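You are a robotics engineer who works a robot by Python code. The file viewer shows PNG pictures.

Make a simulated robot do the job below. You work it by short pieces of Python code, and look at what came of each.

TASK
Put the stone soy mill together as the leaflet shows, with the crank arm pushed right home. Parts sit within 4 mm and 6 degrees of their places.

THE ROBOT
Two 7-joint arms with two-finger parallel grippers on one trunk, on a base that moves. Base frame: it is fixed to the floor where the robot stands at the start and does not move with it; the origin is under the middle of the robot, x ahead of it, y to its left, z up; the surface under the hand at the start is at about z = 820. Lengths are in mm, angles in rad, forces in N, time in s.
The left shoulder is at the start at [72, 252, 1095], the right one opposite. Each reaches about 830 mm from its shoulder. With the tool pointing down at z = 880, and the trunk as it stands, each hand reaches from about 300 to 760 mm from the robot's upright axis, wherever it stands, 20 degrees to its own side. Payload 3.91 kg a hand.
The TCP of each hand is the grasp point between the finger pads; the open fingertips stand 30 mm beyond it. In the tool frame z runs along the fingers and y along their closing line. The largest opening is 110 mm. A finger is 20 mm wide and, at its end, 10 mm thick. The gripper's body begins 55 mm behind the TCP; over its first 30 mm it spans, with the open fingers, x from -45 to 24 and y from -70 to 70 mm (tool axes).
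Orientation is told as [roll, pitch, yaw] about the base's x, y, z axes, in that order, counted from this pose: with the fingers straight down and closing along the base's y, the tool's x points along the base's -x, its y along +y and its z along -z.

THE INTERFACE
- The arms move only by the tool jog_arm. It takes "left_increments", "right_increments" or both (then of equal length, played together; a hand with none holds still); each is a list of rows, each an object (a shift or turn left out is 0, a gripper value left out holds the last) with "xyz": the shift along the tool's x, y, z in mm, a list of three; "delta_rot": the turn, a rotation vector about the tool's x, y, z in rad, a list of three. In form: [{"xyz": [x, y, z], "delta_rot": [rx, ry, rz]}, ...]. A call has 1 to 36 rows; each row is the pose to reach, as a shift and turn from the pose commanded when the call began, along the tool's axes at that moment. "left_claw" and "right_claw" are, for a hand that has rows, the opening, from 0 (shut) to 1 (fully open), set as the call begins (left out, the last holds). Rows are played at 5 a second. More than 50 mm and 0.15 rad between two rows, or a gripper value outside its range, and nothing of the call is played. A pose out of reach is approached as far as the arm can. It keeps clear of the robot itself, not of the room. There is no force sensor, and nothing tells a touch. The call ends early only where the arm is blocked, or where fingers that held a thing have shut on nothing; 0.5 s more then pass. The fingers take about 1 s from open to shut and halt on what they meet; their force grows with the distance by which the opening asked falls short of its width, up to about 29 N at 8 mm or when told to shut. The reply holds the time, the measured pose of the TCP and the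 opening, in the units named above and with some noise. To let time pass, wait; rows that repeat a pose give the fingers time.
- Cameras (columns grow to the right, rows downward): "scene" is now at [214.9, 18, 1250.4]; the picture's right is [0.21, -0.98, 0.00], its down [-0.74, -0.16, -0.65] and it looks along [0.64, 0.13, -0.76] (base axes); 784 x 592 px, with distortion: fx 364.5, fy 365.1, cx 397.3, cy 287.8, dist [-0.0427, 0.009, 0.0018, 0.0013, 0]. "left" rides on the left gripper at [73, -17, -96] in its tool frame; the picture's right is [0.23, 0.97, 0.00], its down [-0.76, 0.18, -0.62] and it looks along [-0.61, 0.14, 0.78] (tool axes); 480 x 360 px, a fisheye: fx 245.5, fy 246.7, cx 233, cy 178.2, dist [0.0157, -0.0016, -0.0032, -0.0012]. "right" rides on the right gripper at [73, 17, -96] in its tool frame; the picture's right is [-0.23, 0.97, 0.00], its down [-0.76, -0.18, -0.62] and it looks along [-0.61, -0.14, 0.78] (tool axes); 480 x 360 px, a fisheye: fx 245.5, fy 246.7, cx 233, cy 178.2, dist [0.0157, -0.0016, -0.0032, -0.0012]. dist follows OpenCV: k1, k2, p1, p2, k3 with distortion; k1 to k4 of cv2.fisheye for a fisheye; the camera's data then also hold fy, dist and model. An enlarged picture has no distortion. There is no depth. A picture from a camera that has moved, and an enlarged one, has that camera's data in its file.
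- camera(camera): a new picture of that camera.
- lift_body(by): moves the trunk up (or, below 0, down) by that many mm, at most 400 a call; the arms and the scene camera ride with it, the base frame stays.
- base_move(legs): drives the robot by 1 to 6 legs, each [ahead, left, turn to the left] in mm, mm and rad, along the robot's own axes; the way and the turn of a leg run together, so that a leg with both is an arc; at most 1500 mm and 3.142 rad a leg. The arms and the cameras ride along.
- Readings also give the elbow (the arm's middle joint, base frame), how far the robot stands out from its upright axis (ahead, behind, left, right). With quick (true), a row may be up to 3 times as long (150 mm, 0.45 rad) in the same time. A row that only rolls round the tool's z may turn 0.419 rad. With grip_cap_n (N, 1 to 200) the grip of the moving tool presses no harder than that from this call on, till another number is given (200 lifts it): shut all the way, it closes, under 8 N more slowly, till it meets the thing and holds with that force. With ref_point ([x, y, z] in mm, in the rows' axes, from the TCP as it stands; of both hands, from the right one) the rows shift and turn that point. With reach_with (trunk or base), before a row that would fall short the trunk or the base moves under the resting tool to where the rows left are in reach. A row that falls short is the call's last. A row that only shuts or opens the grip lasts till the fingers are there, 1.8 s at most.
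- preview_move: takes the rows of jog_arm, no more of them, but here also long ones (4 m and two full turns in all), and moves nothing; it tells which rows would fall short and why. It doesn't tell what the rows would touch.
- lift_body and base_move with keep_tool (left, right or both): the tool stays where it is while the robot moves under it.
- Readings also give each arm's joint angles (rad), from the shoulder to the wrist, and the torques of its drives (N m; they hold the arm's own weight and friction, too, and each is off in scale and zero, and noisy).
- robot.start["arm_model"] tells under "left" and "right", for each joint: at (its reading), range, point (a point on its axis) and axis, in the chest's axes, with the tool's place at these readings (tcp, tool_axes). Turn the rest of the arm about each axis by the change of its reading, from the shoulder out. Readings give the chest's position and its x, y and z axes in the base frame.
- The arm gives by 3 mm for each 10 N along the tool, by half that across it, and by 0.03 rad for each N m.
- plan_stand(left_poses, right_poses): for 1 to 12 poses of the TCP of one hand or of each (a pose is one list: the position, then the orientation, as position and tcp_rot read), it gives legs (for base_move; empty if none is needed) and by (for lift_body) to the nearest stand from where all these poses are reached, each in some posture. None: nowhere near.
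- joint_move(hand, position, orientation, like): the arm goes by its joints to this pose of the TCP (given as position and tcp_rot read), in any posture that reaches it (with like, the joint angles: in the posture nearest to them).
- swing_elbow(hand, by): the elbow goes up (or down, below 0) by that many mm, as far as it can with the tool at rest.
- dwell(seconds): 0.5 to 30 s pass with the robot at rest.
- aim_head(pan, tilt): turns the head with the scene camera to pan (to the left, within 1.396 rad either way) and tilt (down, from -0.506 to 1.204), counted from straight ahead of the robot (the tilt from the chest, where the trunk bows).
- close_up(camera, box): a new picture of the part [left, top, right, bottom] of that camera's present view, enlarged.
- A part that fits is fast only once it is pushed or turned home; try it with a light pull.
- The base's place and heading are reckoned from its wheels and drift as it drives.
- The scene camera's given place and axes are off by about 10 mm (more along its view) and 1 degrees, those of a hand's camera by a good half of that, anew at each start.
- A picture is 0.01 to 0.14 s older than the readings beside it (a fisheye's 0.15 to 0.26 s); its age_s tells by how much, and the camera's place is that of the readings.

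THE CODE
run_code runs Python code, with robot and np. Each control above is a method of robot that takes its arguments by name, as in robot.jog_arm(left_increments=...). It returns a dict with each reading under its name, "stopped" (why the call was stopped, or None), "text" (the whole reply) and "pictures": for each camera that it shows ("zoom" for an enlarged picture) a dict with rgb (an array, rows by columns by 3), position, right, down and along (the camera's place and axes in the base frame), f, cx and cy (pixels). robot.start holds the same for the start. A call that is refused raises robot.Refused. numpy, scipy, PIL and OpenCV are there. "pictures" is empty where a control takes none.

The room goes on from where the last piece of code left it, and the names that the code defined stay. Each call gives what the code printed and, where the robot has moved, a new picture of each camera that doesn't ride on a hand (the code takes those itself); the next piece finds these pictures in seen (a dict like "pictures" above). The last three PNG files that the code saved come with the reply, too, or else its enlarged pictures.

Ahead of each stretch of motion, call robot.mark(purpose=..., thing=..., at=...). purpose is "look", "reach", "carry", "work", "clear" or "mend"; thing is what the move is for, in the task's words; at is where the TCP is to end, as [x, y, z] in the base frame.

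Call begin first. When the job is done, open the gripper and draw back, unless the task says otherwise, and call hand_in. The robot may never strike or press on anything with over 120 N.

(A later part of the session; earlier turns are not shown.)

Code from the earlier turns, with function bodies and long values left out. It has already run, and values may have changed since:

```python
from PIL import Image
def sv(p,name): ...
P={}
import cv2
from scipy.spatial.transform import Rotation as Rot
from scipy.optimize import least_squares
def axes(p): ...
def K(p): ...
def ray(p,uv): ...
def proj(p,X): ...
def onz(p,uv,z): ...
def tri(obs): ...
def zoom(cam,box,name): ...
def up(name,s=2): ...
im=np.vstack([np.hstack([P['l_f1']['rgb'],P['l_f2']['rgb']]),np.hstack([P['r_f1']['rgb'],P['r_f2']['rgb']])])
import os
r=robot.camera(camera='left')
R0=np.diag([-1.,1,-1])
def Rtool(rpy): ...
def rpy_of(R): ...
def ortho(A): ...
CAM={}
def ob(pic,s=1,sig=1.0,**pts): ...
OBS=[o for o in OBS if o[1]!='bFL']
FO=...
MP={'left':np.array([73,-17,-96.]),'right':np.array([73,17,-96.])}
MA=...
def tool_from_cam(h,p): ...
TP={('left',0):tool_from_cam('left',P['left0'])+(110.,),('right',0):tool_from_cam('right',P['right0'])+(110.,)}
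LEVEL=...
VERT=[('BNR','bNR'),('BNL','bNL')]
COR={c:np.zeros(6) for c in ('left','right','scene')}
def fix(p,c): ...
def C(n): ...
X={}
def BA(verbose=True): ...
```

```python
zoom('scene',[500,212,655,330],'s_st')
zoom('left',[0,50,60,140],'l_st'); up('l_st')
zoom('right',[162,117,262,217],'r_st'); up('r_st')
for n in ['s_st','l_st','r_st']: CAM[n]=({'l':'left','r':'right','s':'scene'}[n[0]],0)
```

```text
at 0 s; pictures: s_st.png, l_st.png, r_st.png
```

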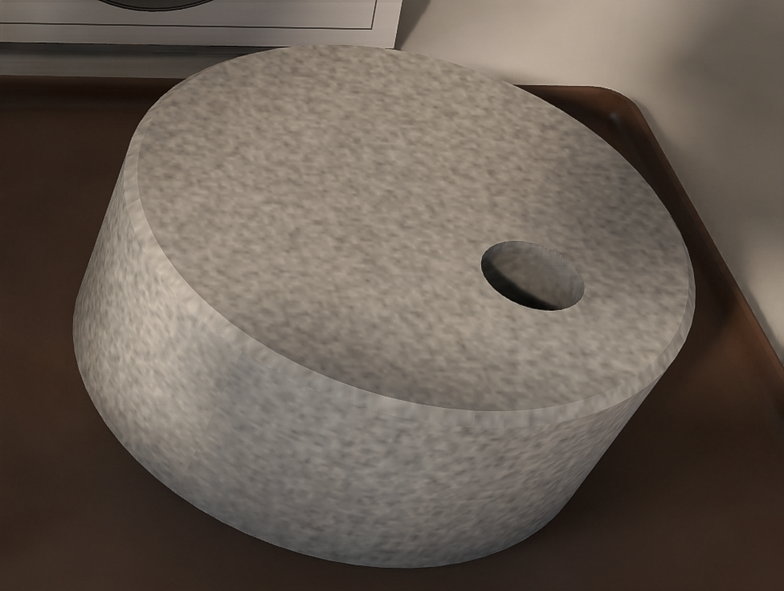

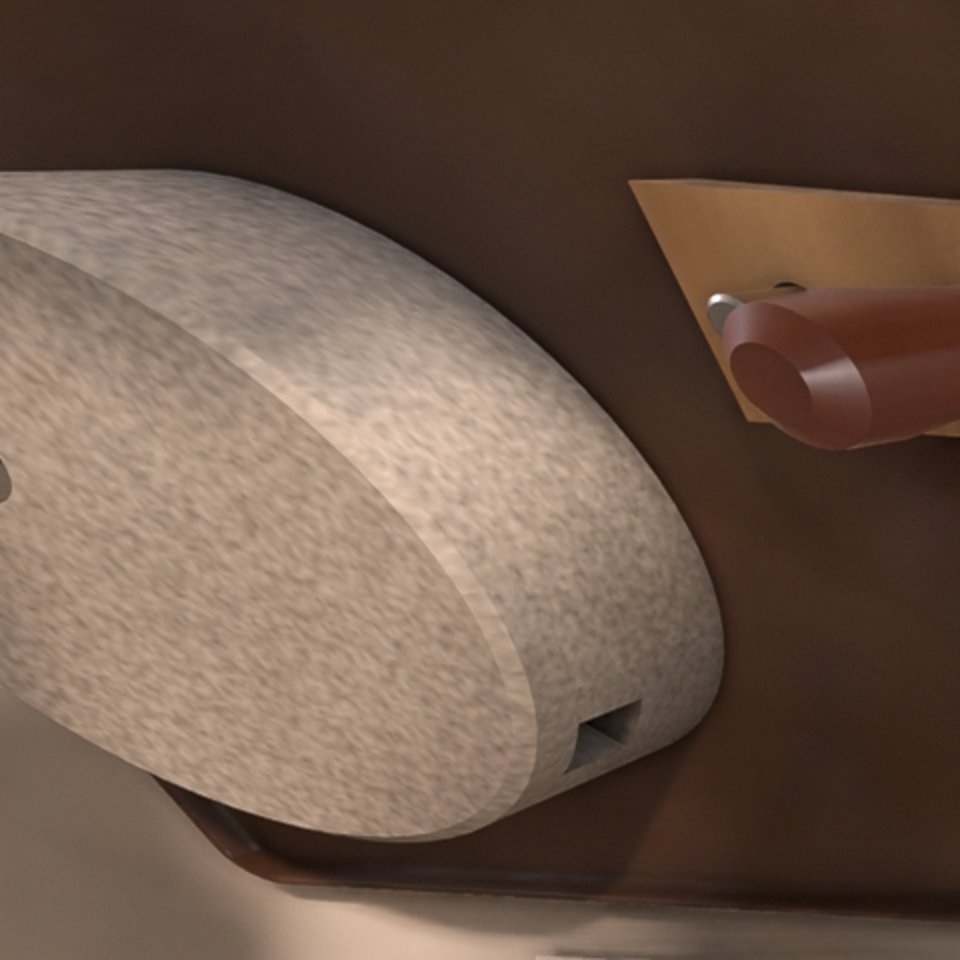

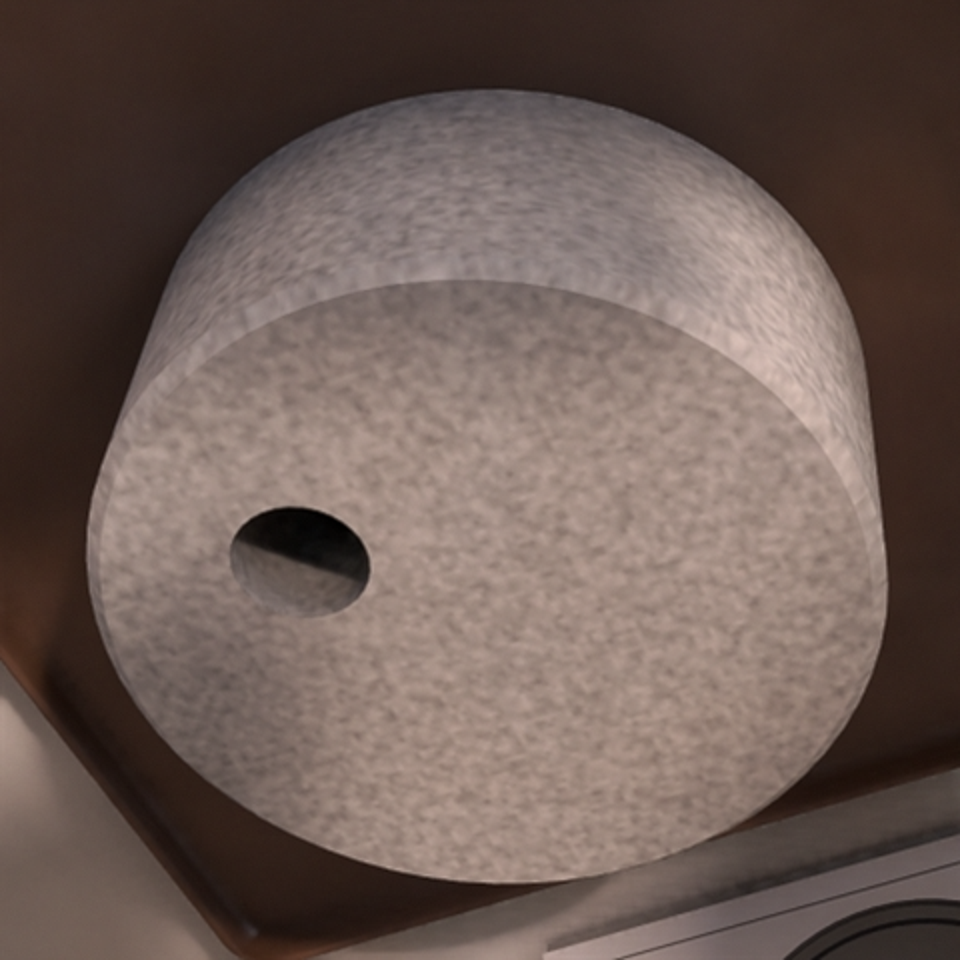

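```python
def U(pts,s): return (np.array(pts,float)+0.5)/s-0.5
def fitcirc(obs,x0,z=None,r=None):
    def f(v):
        zz=v[2] if z is None else z; rr=v[3] if r is None else r
        return np.concatenate([np.linalg.norm(onz(C(n),uv,zz)[:,:2]-v[:2],axis=1)-rr for n,uv in obs]+[1e-4*(v[2:]-np.array(x0[2:]))])
    s=least_squares(f,np.array(x0,float)); return s.x,np.abs(s.fun).max()
top=[('s_st',U([(137,160),(160,247),(250,337),(380,396),(500,411),(600,396),(672,342),(330,45),(450,63),(560,110)],1)),
('r_st',U([(460,280),(300,307),(190,373),(650,313),(780,393),(860,505),(102,560),(510,884),(300,836),(700,845)],2)),
('l_st',U([(100,278),(230,358),(400,513),(500,655),(513,740),(200,796)],2))]
print('top',fitcirc(top,[600,-150,905,75]))
bot=[('s_st',U([(88,395),(150,476),(250,538),(400,568),(500,550)],1)),('r_st',U([(490,89),(350,114),(230,194),(650,124),(780,217),(845,310)],2)),('l_st',U([(300,196),(500,317),(650,470),(715,600)],2))]
print('bot',fitcirc(bot,[600,-150,825,75]))
feed=[('s_st',U([(481,265),(515,241),(584,287),(550,310),(505,296)],1)),('r_st',U([(230,556),(295,507),(370,567),(305,617)],2))]
print('feed',fitcirc(feed,[570,-180,905,13]))
lower=[('s_base',U([(121,255),(175,340),(285,362),(400,343),(500,275),(549,175),(400,73),(250,106)],1)),('l_base',U([(315,560),(545,312),(777,580),(545,802)],2))]
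print('lower',fitcirc(lower,[518,299,904,75]))
rim=[('s_base',U([(24,330),(430,48),(600,95),(200,115),(665,195)],1)),('l_base',U([(548,137),(886,520),(545,865),(203,480),(300,237),(800,262)],2))]
print('rim',fitcirc(rim,[518,299,885,110]))
```

```text
top (array([ 608.12, -151.58,  889.91,   72.36]), np.float64(0.938800432152135))
bot (array([ 606.84, -151.96,  824.14,   73.65]), np.float64(1.1621514332990017))
feed (array([ 588.65, -182.3 ,  890.48,   12.83]), np.float64(0.1790834285615741))
lower (array([518.35, 299.62, 904.05,  73.55]), np.float64(1.6793230512560342))
rim (array([518.95, 298.98, 885.32, 112.07]), np.float64(2.535001989285007))
at 0 s; pictures: none, as the robot has not moved
```

```python
S=C('scene0')
print('table',onz(S,[(180,160),(20,372),(400,388),(780,402),(720,168)],820))
print('floor/wall',onz(S,[(225,410),(207,515),(252,412),(232,520)],0))
print('tray',onz(S,[(391,224),(384,359),(694,365),(622,231)],832))
print('leaflet bottom',onz(S,[(342,217),(578,220)],820))
# socket corners on cylinder
def oncyl(p,uv,c,r):
    out=[]
    for d in ray(p,uv):
        o=p['position']; a=d[:2]@d[:2]; b=2*d[:2]@(o[:2]-c); cc=(o[:2]-c)@(o[:2]-c)-r*r
        t=(-b-np.sqrt(b*b-4*a*cc))/(2*a); out.append(o+t*d)
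    return np.array(out)
sc=np.array([608,-151.6])
q=oncyl(C('l_st'),U([(580,724),(641,699),(625,745),(566,773)],2),sc,75); print(q,np.degrees(np.arctan2(*(q[:,:2]-sc).T[::-1])))
d=np.radians
pick=[620.5,-131.8,895,0,0,d(-32.4)]; place=[512.8,322.3,985,0,0,d(12.8)]
print('L all',robot.plan_stand(left_poses=[[527,-12,880,0,0,0],pick,[620.5,-131.8,1020,0,0,d(-32.4)],place,[575,40,860,0,0,0]])['text'])
print('R stone',robot.plan_stand(right_poses=[pick,place,[512.8,322.3,1020,0,0,d(12.8)]])['text'])
```

```text
table [[ 826.66  650.12  820.  ]
 [ 315.24  557.71  820.  ]
 [ 398.23   59.9   820.  ]
 [ 469.79 -398.89  820.  ]
 [1025.24 -517.92  820.  ]]
floor/wall [[561.64 725.67   0.  ]
 [254.85 621.11   0.  ]
 [575.39 627.77   0.  ]
 [259.62 541.08   0.  ]]
tray [[ 684.3   133.75  832.  ]
 [ 426.96   86.3   832.  ]
 [ 494.91 -299.37  832.  ]
 [ 745.64 -256.7   832.  ]]
leaflet bottom [[ 700.42  228.95  820.  ]
 [ 776.52 -191.33  820.  ]]
[[638.26 -82.98 874.6 ]
 [637.89 -82.81 855.12]
 [653.27 -91.8  856.72]
 [654.81 -93.   875.05]] [66.2  66.51 52.87 51.38]
L all legs: [[75.0, -75.0, 0.0], [0.0, 0.0, -0.262]]
by: 0.0
R stone legs: [[75.0, 225.0, 0.0]]
by: 0.0
at 0 s; pictures: scene
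```

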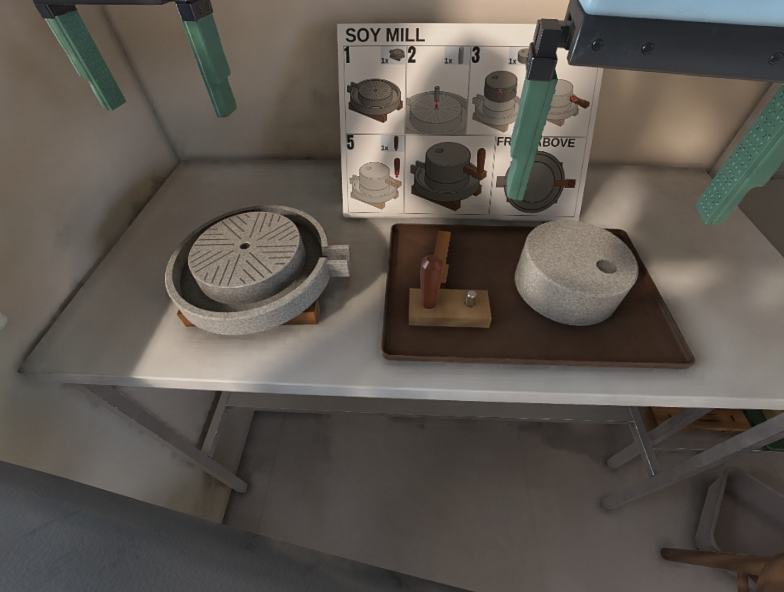

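```python
print(onz(C('r_base'),U([(310,5),(302,280),(292,560)],2),0))
print('table left edge',onz(C('left0'),U([(812,27),(710,358)],2),820), onz(C('r_base'),U([(958,642),(735,955)],2),820))
zoom('left',[380,0,480,90],'l_wall'); up('l_wall')
zoom('scene',[0,280,300,560],'s_wall')
```

```text
[[-136.15  505.89    0.  ]
 [  70.1   539.18    0.  ]
 [ 390.54  587.66    0.  ]]
table left edge [[316.39 560.69 820.  ]
 [674.32 622.08 820.  ]] [[510.42 593.62 820.  ]
 [768.62 637.19 820.  ]]
at 0 s; pictures: l_wall.png, s_wall.png
```

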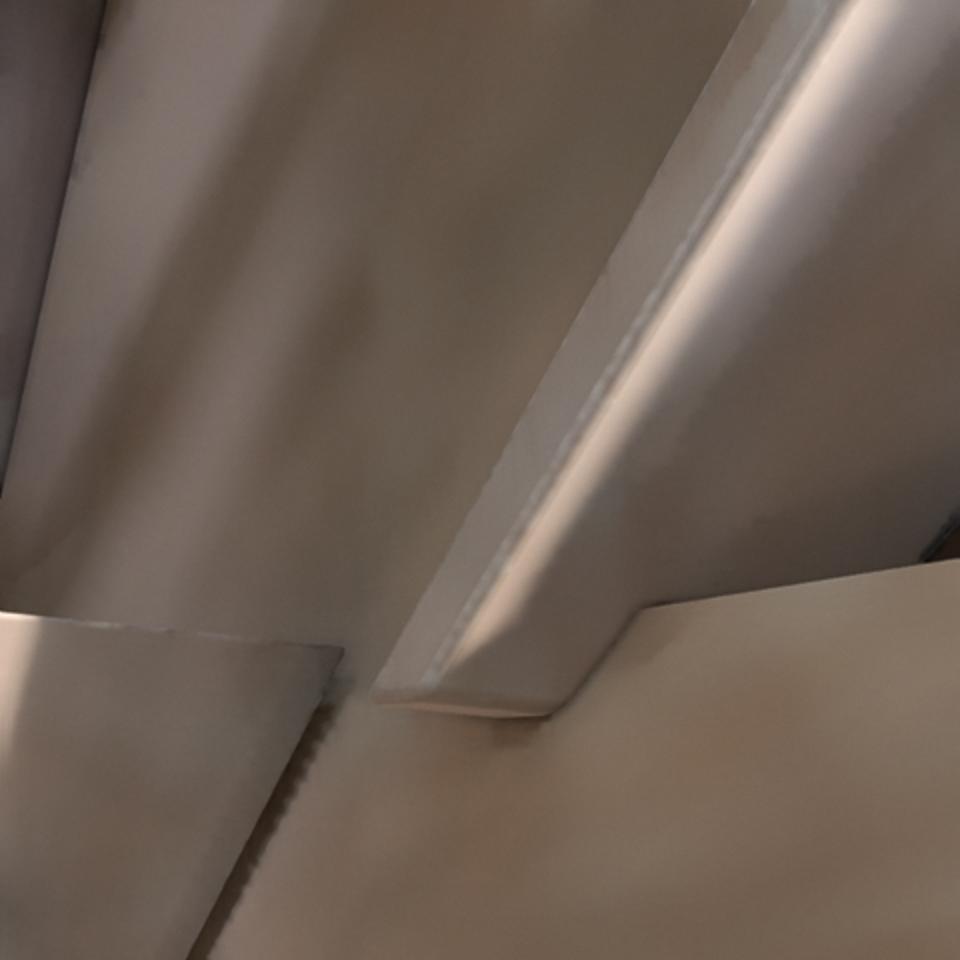

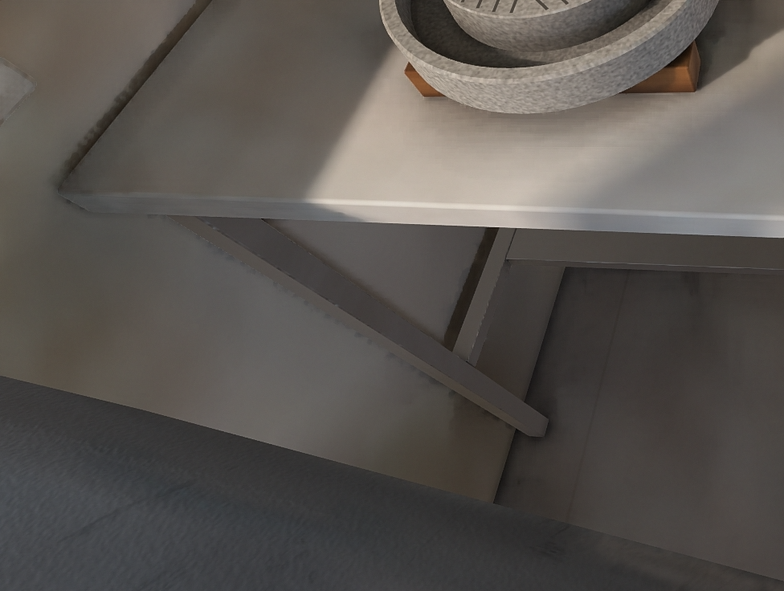

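```python
from scipy.spatial.transform import Slerp
CMD={h:[TP[(h,0)][0].copy(),Rtool([0,0,0])] for h in ('left','right')}
def Ry(yaw_deg,roll=0,pitch=0): return Rtool([roll,pitch,np.radians(yaw_deg)])
def rows_of(h,poses):
    t0,R_=CMD[h]
    return [{'xyz':[float(x) for x in R_.T@(np.array(t)-t0)],'delta_rot':[float(x) for x in Rot.from_matrix(R_.T@R).as_rotvec()]} for t,R in poses]
# finger profile
t,R,_=TP[('right',0)]; p=C('s_rf2')
for uv in [(209,492),(345,497),(480,362),(600,210),(725,177),(783,118)]:
    dd=R.T@ray(p,uv)[0]; o=R.T@(p['position']-t); print(o+dd*(8.5-o[0])/dd[0])
def pretend(st,poses):
    Rz=Rot.from_euler('z',st[2]).as_matrix()
    return [(Rz.T@(np.array(t,float)-[st[0],st[1],0]),Rz.T@R) for t,R in poses]
job=[([527,-12,880],Ry(-15)),([527,-12,990],Ry(-15)),([518,299,990],Ry(10)),([518,299,937],Ry(10)),([518,299,1000],Ry(10)),([620,-132,980],Ry(-32)),([620,-132,897],Ry(-32)),([620,-132,1030],Ry(-32)),([513,322,1030],Ry(13)),([513,322,977],Ry(13)),([513,322,1030],Ry(13)),([609,40,1000],Ry(0)),([609,40,857],Ry(0)),([609,40,1020],Ry(0)),([486,440,1040],Ry(-77)),([486,440,968],Ry(-77)),([496,396,968],Ry(-77)),([496,396,1040],Ry(-77)),([518,44,1040],Ry(-30)),([518,44,925],Ry(-30)),([518,44,1100],Ry(-30)),([488,430,1100],Ry(10)),([488,430,1035],Ry(10))]
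r=robot.preview_move(left_increments=rows_of('left',pretend((20,-113,-0.26),job))); print(r.keys()); print(r['text'])
print(onz(S,[(610,503),(665,553),(700,540)],0))
```

```text
[  8.5  -56.22  30.62]
[  8.5  -64.98  29.67]
[  8.5  -65.94  17.14]
[  8.5  -65.13   4.52]
[  8.5  -70.46   1.22]
[  8.5  -70.69  -3.32]
Traceback (most recent call last):
  File "code15", line 16, in <module>
    r=robot.preview_move(left_increments=rows_of('left',pretend((20,-113,-0.26),job))); print(r.keys()); print(r['text'])
Refused: row 22 goes too far
at 0 s; pictures: scene
```

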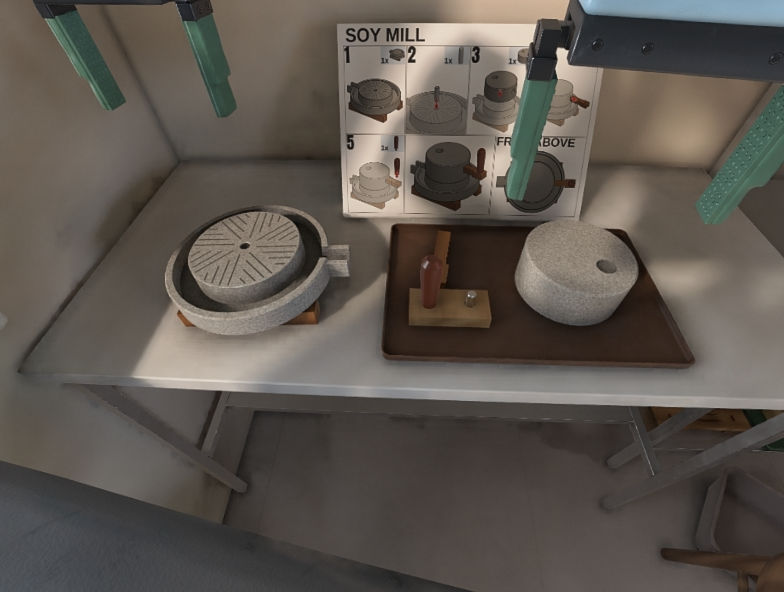

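```python
for st in [(20,-113,-0.26),(40,-113,-0.2)]:
    r=robot.preview_move(left_increments=rows_of('left',pretend(st,job[:20]))); print(r.keys()); print(r['text'])
print(onz(S,[(610,503),(665,553),(700,540)],0))
```

```text
dict_keys(['stopped', 'text', 'left hand would fall short', 'pictures'])
left hand would fall short: row 6, 7, 8, 9 (row 6: joint 2 at its end (1 is at the shoulder); short by 47.0 mm and 0.07 rad; another posture of the arm reaches the last pose; with reach_with the robot looks for a place from which the rows are in reach)
dict_keys(['stopped', 'text', 'left hand would fall short', 'pictures'])
left hand would fall short: row 6, 7, 8, 9 (row 6: joint 2 at its end (1 is at the shoulder); short by 71.0 mm and 0.122 rad; another posture of the arm reaches the last pose; with reach_with the robot looks for a place from which the rows are in reach)
[[ 530.63 -555.21    0.  ]
 [ 429.41 -689.51    0.  ]
 [ 480.8  -796.56    0.  ]]
at 0 s; pictures: scene
```

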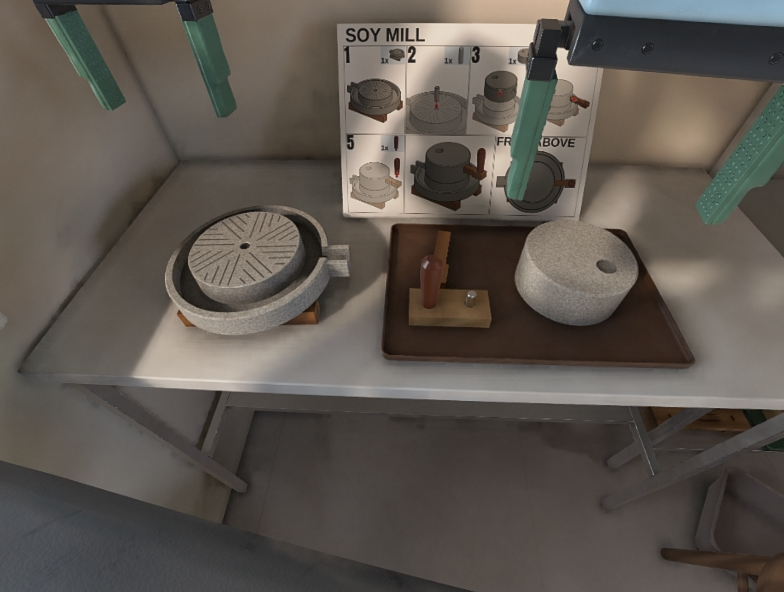

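```python
AM=robot.start['arm_model']
def FK(h,q):
    m=AM[h]; R=np.eye(3); t=np.zeros(3); pts=[];axs=[]
    for i in range(7):
        p=np.array(m['point'][i]); a=np.array(m['axis'][i]); a=a/np.linalg.norm(a)
        pts.append(R@p+t); axs.append(R@a)
        Ri=cv2.Rodrigues(a*(q[i]-m['at'][i]))[0]
        t=R@(p-Ri@p)+t; R=R@Ri
    return R@np.array(m['tcp'])+t, R@np.array(m['tool_axes']).T, np.array(pts), np.array(axs)
CH=(np.array(robot.start['chest position']),np.array(robot.start['chest axes']).T)
def FKw(h,q,ch):
    t,R,p,a=FK(h,q); return ch[1]@t+ch[0],ch[1]@R,p@ch[1].T+ch[0],a@ch[1].T
print(FKw('left',robot.start['left_joint angles'],CH)[:3])
import time
for st in [(20,-113,-0.4),(0,-113,-0.5),(20,-160,-0.35),(40,-160,-0.3),(0,-160,-0.45),(40,-200,-0.26),(20,-200,-0.3),(75,-75,-0.262)]:
    t0=time.time(); r=robot.preview_move(left_increments=rows_of('left',pretend(st,job[:20]))); print(st,r['text'][:150],round(time.time()-t0,1))
```

```text
(array([ 496.04,  296.83, 1131.04]), array([[-1., -0.,  0.],
       [-0.,  1., -0.],
       [-0., -0., -1.]]), array([[  72.2 ,  180.9 , 1096.06],
       [  72.2 ,  250.9 , 1096.06],
       [ 113.23,  318.31, 1157.21],
       [ 234.01,  459.24, 1301.22],
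       [ 327.21,  420.37, 1320.03],
       [ 495.86,  297.02, 1321.03],
       [ 495.93,  296.99, 1266.1 ]]))
(20, -113, -0.4) every row is in reach 0.4
(0, -113, -0.5) every row is in reach 0.3
(20, -160, -0.35) every row is in reach 0.3
(40, -160, -0.3) every row is in reach 0.4
(0, -160, -0.45) every row is in reach 0.3
(40, -200, -0.26) every row is in reach 0.3
(20, -200, -0.3) every row is in reach 0.5
(75, -75, -0.262) left hand would fall short: row 6, 7, 8, 9 (row 6: joint 2 at its end (1 is at the shoulder); short by 62.0 mm and 0.105 rad; another posture of the a 1.3
at 0 s; pictures: scene
```

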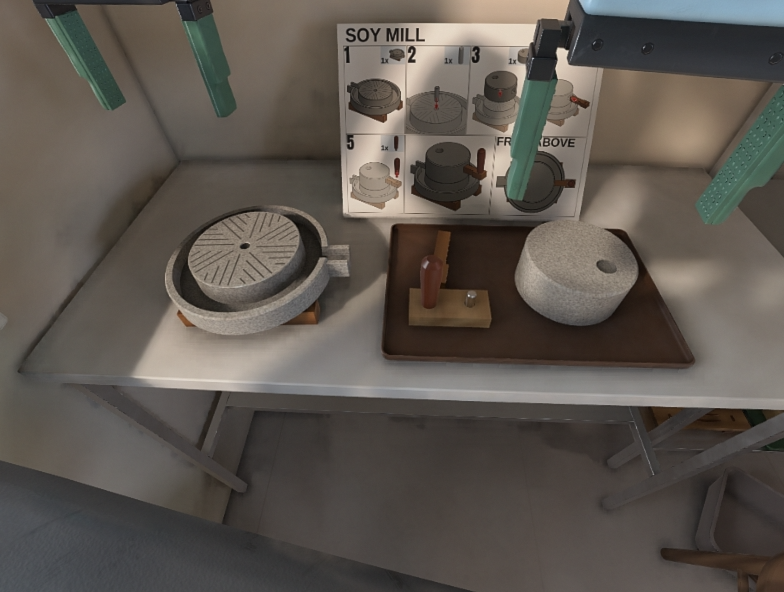

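```python
def dense(t0,R_,poses,ds=15,da=0.06):
    out=[]
    for t,R in poses:
        t=np.array(t,float); rv=Rot.from_matrix(R@R_.T).as_rotvec()
        n=int(max(1,np.ceil(np.linalg.norm(t-t0)/ds),np.ceil(np.linalg.norm(rv)/da)))
        out+=[(t0+(t-t0)*k/n,Rot.from_rotvec(rv*k/n).as_matrix()@R_,k==n) for k in range(1,n+1)]
        t0,R_=t,R
    return out
def simik(h,q,ch,poses):
    q=np.array(q,float); rg=np.array(AM[h]['range']); t0,R_=FKw(h,q,ch)[:2]; log=[]
    for t,R,key in dense(t0,ortho(R_),poses):
        for it in range(6):
            tt,RR,p,a=FKw(h,q,ch); e=np.r_[(t-tt)/300,Rot.from_matrix(R@ortho(RR).T).as_rotvec()]
            J=np.vstack([np.cross(a,tt-p).T/300,a.T]); Jp=J.T@np.linalg.inv(J@J.T+1e-4*np.eye(6))
            g=np.clip(0.25-(q-rg[:,0]),0,None)-np.clip(0.25-(rg[:,1]-q),0,None)
            q=np.clip(q+Jp@e+(np.eye(7)-Jp@J)@g*0.5,rg[:,0],rg[:,1])
        log.append((q.copy(),p[3],np.linalg.norm(t-tt),key))
    return log
wall=lambda p:(528+0.16*p[0]-p[1])*0.987
for st in [(20,-113,-0.4),(20,-160,-0.35),(40,-180,-0.3)]:
    Rz=Rot.from_euler('z',st[2]).as_matrix(); ch=(Rz@CH[0]+[st[0],st[1],0],Rz@CH[1])
    L=simik('left',robot.start['left_joint angles'],ch,job); print(st,'min wall',min(wall(l[1]) for l in L))
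    for i,l in enumerate([l for l in L if l[3]]):
        if i in (0,3,6,7,9,12,15,16,19,22): print(i,l[0],l[1].round(),round(l[2],1))
```

```text
(20, -113, -0.4) min wall 132.07795674043558
0 [-0.36  2.23  0.64  2.15  1.74 -1.06  1.14] [ 452.  250. 1215.] 0.0
3 [-0.85  1.24  1.53  2.01  1.57 -1.73  0.68] [ 238.  419. 1079.] 0.0
6 [-0.94  2.46  1.39  1.6   1.65 -1.46  0.75] [ 511.  155. 1119.] 0.0
7 [-0.79  2.48  1.55  1.52  1.77 -1.72  0.72] [ 505.  150. 1168.] 0.0
9 [-0.93  1.22  1.71  1.95  1.63 -1.82  0.66] [ 231.  421. 1090.] 0.0
12 [-0.92  1.99  1.26  1.86  1.57 -1.37  1.11] [ 447.  296. 1107.] 0.0
15 [-0.93  1.09  1.71  1.71  1.55 -1.81 -1.3 ] [ 186.  424. 1086.] 0.0
16 [-0.93  1.12  1.7   1.82  1.58 -1.81 -1.15] [ 197.  424. 1086.] 0.0
19 [-0.87  1.84  1.44  2.23  1.63 -1.57  0.79] [ 412.  334. 1112.] 0.0
22 [-1.01  1.15  1.94  1.67  1.6  -1.98  0.26] [ 205.  423. 1103.] 0.0
(20, -160, -0.35) min wall 171.60989283972503
0 [-0.34  2.16  0.61  2.14  1.72 -1.09  1.03] [ 423.  244. 1207.] 0.0
3 [-0.8   1.28  1.49  1.88  1.55 -1.74  0.54] [ 225.  381. 1077.] 0.0
6 [-0.93  2.41  1.38  1.63  1.65 -1.45  0.68] [ 493.  147. 1120.] 0.0
7 [-0.77  2.44  1.54  1.56  1.78 -1.72  0.66] [ 487.  142. 1169.] 0.0
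9 [-0.92  1.27  1.7   1.82  1.6  -1.82  0.53] [ 220.  382. 1092.] 0.0
12 [-0.92  1.96  1.26  1.83  1.57 -1.37  1.  ] [ 420.  277. 1107.] 0.0
15 [-0.92  1.18  1.7   1.53  1.52 -1.81 -1.43] [ 191.  385. 1088.] 0.0
16 [-0.92  1.2   1.68  1.66  1.55 -1.8  -1.28] [ 196.  384. 1088.] 0.0
19 [-0.88  1.78  1.45  2.2   1.62 -1.58  0.66] [ 375.  317. 1109.] 0.0
22 [-0.99  1.24  1.94  1.5   1.52 -1.99  0.11] [ 209.  383. 1102.] 0.0
(40, -180, -0.3) min wall 184.10906165588878
0 [-0.33  2.16  0.62  2.18  1.71 -1.09  1.03] [ 422.  243. 1208.] 0.0
3 [-0.77  1.29  1.46  1.88  1.55 -1.74  0.51] [ 222.  370. 1076.] 0.0
6 [-0.93  2.42  1.39  1.69  1.64 -1.45  0.7 ] [ 497.  149. 1120.] 0.0
7 [-0.77  2.44  1.55  1.62  1.79 -1.71  0.67] [ 491.  144. 1170.] 0.0
9 [-0.92  1.28  1.7   1.82  1.6  -1.82  0.49] [ 218.  371. 1092.] 0.0
12 [-0.92  1.97  1.26  1.87  1.56 -1.38  0.99] [ 418.  275. 1107.] 0.0
15 [-0.92  1.21  1.69  1.51  1.51 -1.8  -1.47] [ 193.  372. 1089.] 0.0
16 [-0.92  1.22  1.68  1.65  1.54 -1.8  -1.32] [ 196.  372. 1088.] 0.0
19 [-0.88  1.78  1.45  2.23  1.63 -1.59  0.65] [ 370.  315. 1109.] 0.0
22 [-0.98  1.27  1.93  1.48  1.51 -1.99  0.07] [ 211.  371. 1102.] 0.0
at 0 s; pictures: none, as the robot has not moved
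```

```python
robot.mark(purpose='reach',thing='pivot pin',at=[583,-50,1129])
r=robot.base_move(legs=[[41,-156,-0.35]]); print(r['text'])
robot.mark(purpose='look',thing='stone soy mill',at=[583,-50,1129])
r=robot.aim_head(pan=1.0,tilt=0.7); print(r['text']); LAST=r
```

```text
t: 2.1
left_position: [581.8, -48.6, 1130.2]
left_tcp_rot: [-0.003, 0.0, -0.348]
left_opening: 109.8
left_joint angles: [-0.066, 2.4, 0.838, 1.635, 2.232, -1.574, 0.632]
left_joint torques: [14.1, 5.75, 7.09, -3.79, 0.06, 0.08, -0.12]
left_elbow: [388.4, 190.4, 1302.2]
right_position: [389.4, -375.4, 1124.4]
right_tcp_rot: [0.0, 0.0, -0.349]
right_opening: 109.9
right_joint angles: [2.314, 0.368, -1.145, 1.766, -1.246, 2.009, -1.625]
right_joint torques: [17.65, 2.03, 6.46, -1.64, 0.07, 0.09, 0.15]
right_elbow: [255.1, -619.3, 1175.8]
trunk travel left (down, up): [-359.0, 155.0]
robot x, y, heading: [15.9, -159.1, -0.345]
stands out: [547.0, 304.0, 543.0, 415.0]
chest position: [66.4, -179.5, 1104.9]
chest axes: [[0.8132, -0.2942, -0.5021], [0.3397, 0.9405, -0.0009], [0.4725, -0.1699, 0.8648]]
head pan, tilt: [0.208, 0.859]
t: 3.6
left_position: [580.9, -50.9, 1129.0]
left_tcp_rot: [-0.001, 0.0, -0.348]
left_opening: 109.8
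left_joint angles: [-0.065, 2.4, 0.838, 1.635, 2.232, -1.574, 0.632]
left_joint torques: [13.47, 5.87, 6.78, -3.56, 0.1, -0.09, -0.09]
left_elbow: [393.0, 193.1, 1298.7]
right_position: [388.8, -377.8, 1126.1]
right_tcp_rot: [0.001, 0.0, -0.349]
right_opening: 109.9
right_joint angles: [2.314, 0.368, -1.145, 1.766, -1.246, 2.011, -1.625]
right_joint torques: [17.62, 1.7, 6.23, -1.25, 0.04, 0.0, 0.1]
right_elbow: [254.3, -617.1, 1176.3]
trunk travel left (down, up): [-359.0, 155.0]
robot x, y, heading: [15.8, -159.6, -0.345]
stands out: [547.0, 304.0, 541.0, 416.0]
chest position: [66.0, -180.3, 1104.9]
chest axes: [[0.8132, -0.2941, -0.5021], [0.3401, 0.9404, 0.0], [0.4722, -0.1708, 0.8648]]
head pan, tilt: [1.002, 0.702]
at 4 s; pictures: scene
```

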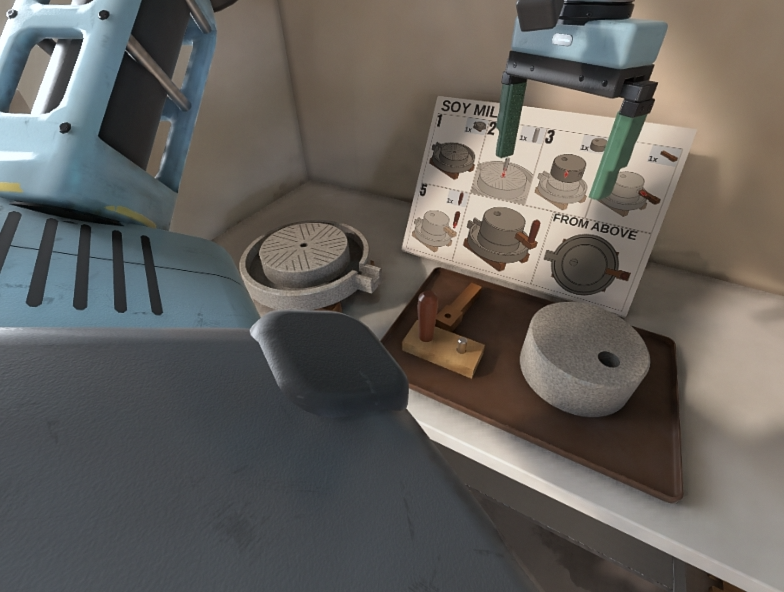

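```python
ST=1
def snap(cam,name=None,save=False):
    p=robot.camera(camera=cam)['pictures'][cam]; n=name or cam+str(ST); P[n]=p; CAM[n]=(cam if cam!='scene' else 'scene1',ST)
    if save: up(n,2 if cam!='scene' else 1)
    return n
COR['scene1']=COR['scene'].copy()
def zat(cam,pts,name,m=6,s=None,minw=0):
    n=snap(cam); uv=proj(C(n),pts); H,W=P[n]['rgb'].shape[:2]
    lo=uv.min(0)-m; hi=uv.max(0)+m
    c=(lo+hi)/2; w=np.maximum(hi-lo,minw)/2; lo=np.maximum(c-w,0); hi=np.minimum(c+w,[W,H])
    zoom(cam,[lo[0],lo[1],hi[0],hi[1]],name); CAM[name]=CAM[n]
    if cam!='scene': up(name,2)
    print(name,'f',P[name]['f'])
zat('left',[X[k] for k in ['bNR','bNL','BFR','BFL','han','tL','tR']],'l1_blk')
zat('scene',[X[k] for k in ['bNR','bNL','BFR','BFL','han','tL','tR']],'s1_blk')
zat('scene',[X[k] for k in ['g1o','g2o','g3o','g4o']],'s1_base',m=25)
for h in ('left','right'):
    t,R=tool_from_cam(h,P[snap(h)]); TP[(h,1)]=(t,R,110.); print(h,t,np.array2string(rpy_of(R),precision=4))
```

```text
l1_blk f 738.2
s1_blk f 1991.8
s1_base f 2316.3
left [ 580.87  -50.43 1128.95] [-0.0006 -0.0008 -0.3485]
right [ 388.82 -378.51 1128.04] [-0.0001 -0.002  -0.3474]
at 4 s; pictures: l1_blk.png, s1_blk.png, s1_base.png
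```

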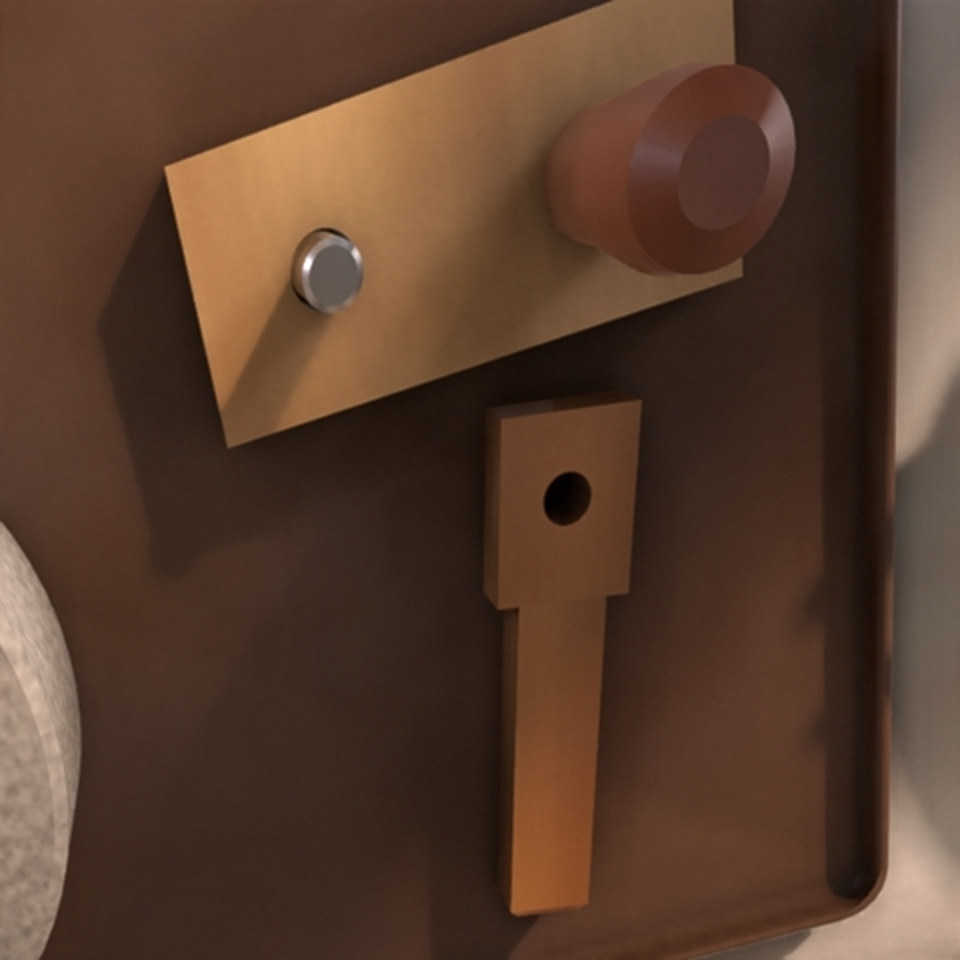

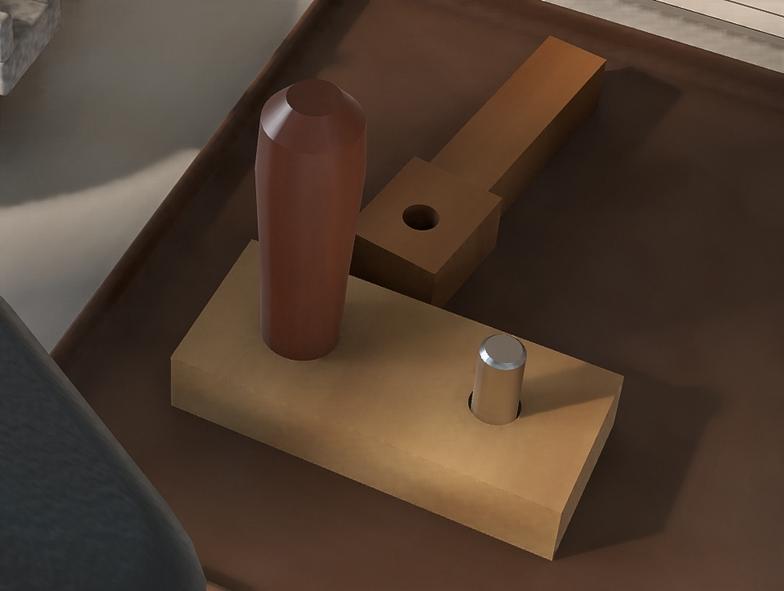

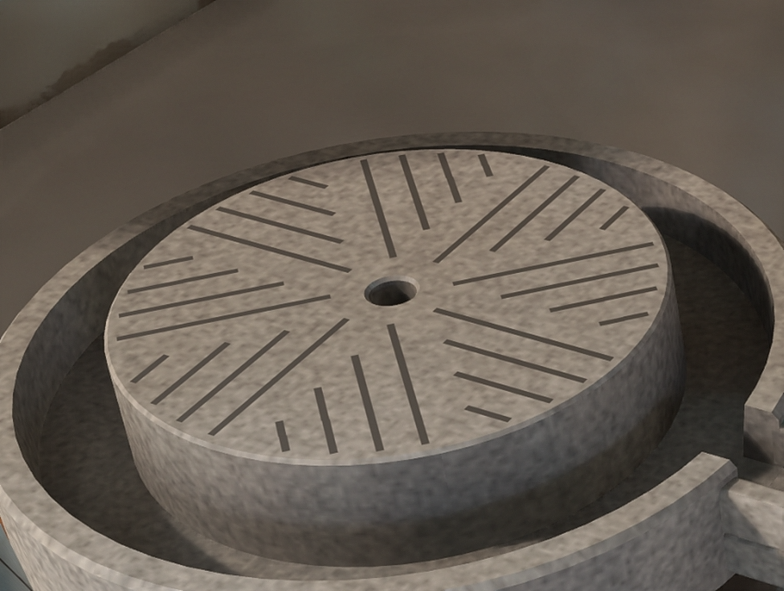

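```python
snap('left',save=True); snap('right',save=True)
t,R,_=TP[('left',1)]
zat('scene',[t+R@np.array([sx*10,sy*60,30]) for sx in (1,-1) for sy in (1,-1)],'s1_f',m=12)
```

```text
s1_f f 2134.3
at 4 s; pictures: left1.png, right1.png, s1_f.png
```

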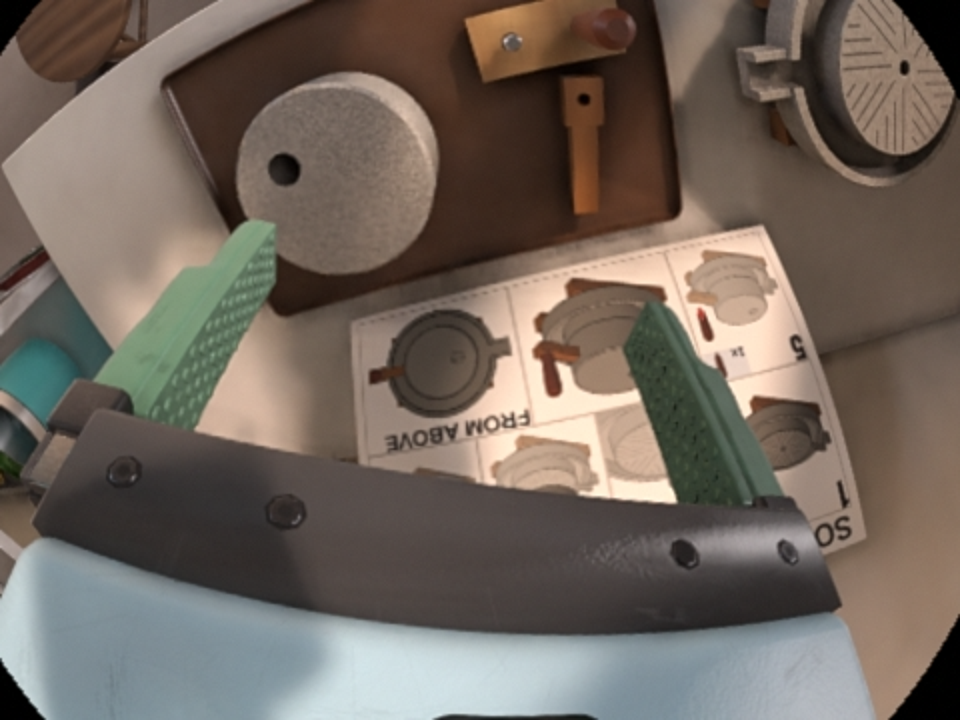

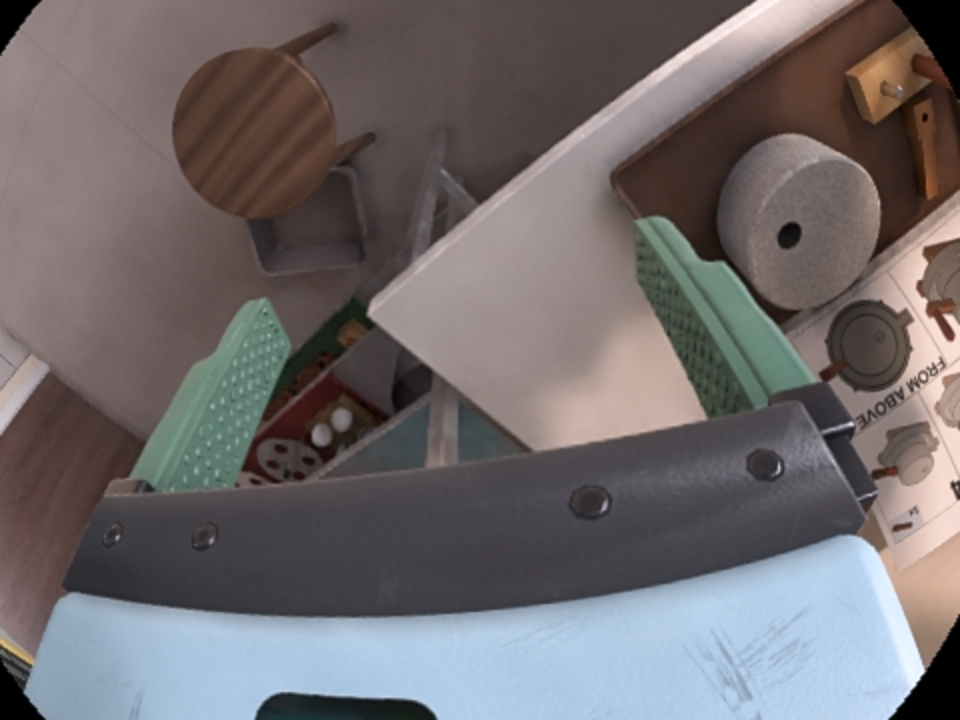

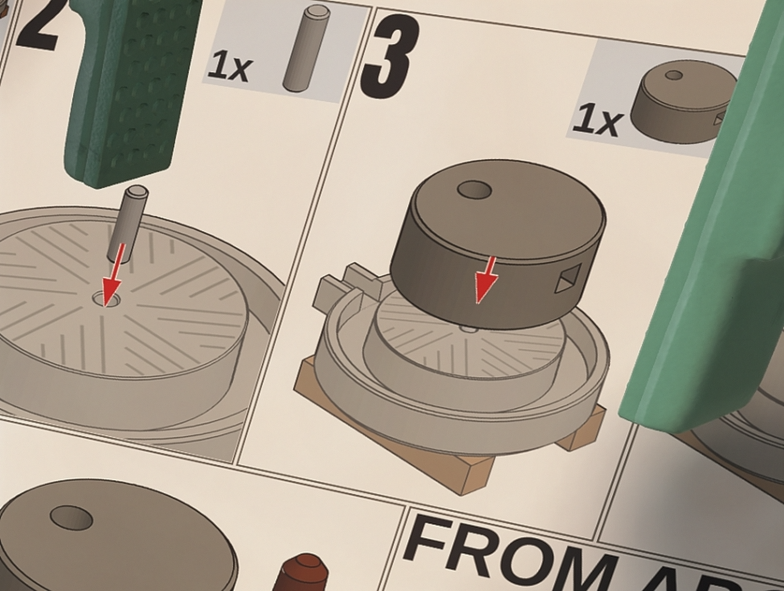

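```python
def circ(c,r,z,n=24): a=np.linspace(0,2*np.pi,n,endpoint=False); return np.c_[c[0]+r*np.cos(a),c[1]+r*np.sin(a),np.full(n,z)]
zat('left',[X[k] for k in ['g1o','g2i','g3i','g4o']],'l1_base',m=5)
zat('left',np.r_[circ(sc,75,890),circ(sc,75,824)],'l1_st',m=3)
zat('scene',np.r_[circ(sc,75,890),circ(sc,75,824)],'s1_st',m=5)
for n in ['s1_base','l1_base']:
    ks=['hole','g1i','g1o','g2i','g2o','g3i','g3o','g4i','g4o']; print(n,dict(zip(ks,(proj(C(n),[X[k] for k in ks])*(2 if n[0]=='l' else 1)).round().tolist())))
```

```text
l1_base f 295.2
l1_st f 835.5
s1_st f 1678.3
s1_base {'hole': [385.0, 291.0], 'g1i': [430.0, 310.0], 'g1o': [606.0, 359.0], 'g2i': [344.0, 270.0], 'g2o': [184.0, 226.0], 'g3i': [340.0, 319.0], 'g3o': [206.0, 434.0], 'g4i': [430.0, 262.0], 'g4o': [541.0, 167.0]}
l1_base {'hole': [576.0, 691.0], 'g1i': [527.0, 703.0], 'g1o': [360.0, 765.0], 'g2i': [625.0, 684.0], 'g2o': [817.0, 614.0], 'g3i': [610.0, 632.0], 'g3o': [711.0, 394.0], 'g4i': [545.0, 749.0], 'g4o': [483.0, 899.0]}
at 4 s; pictures: l1_base.png, l1_st.png, s1_st.png
```

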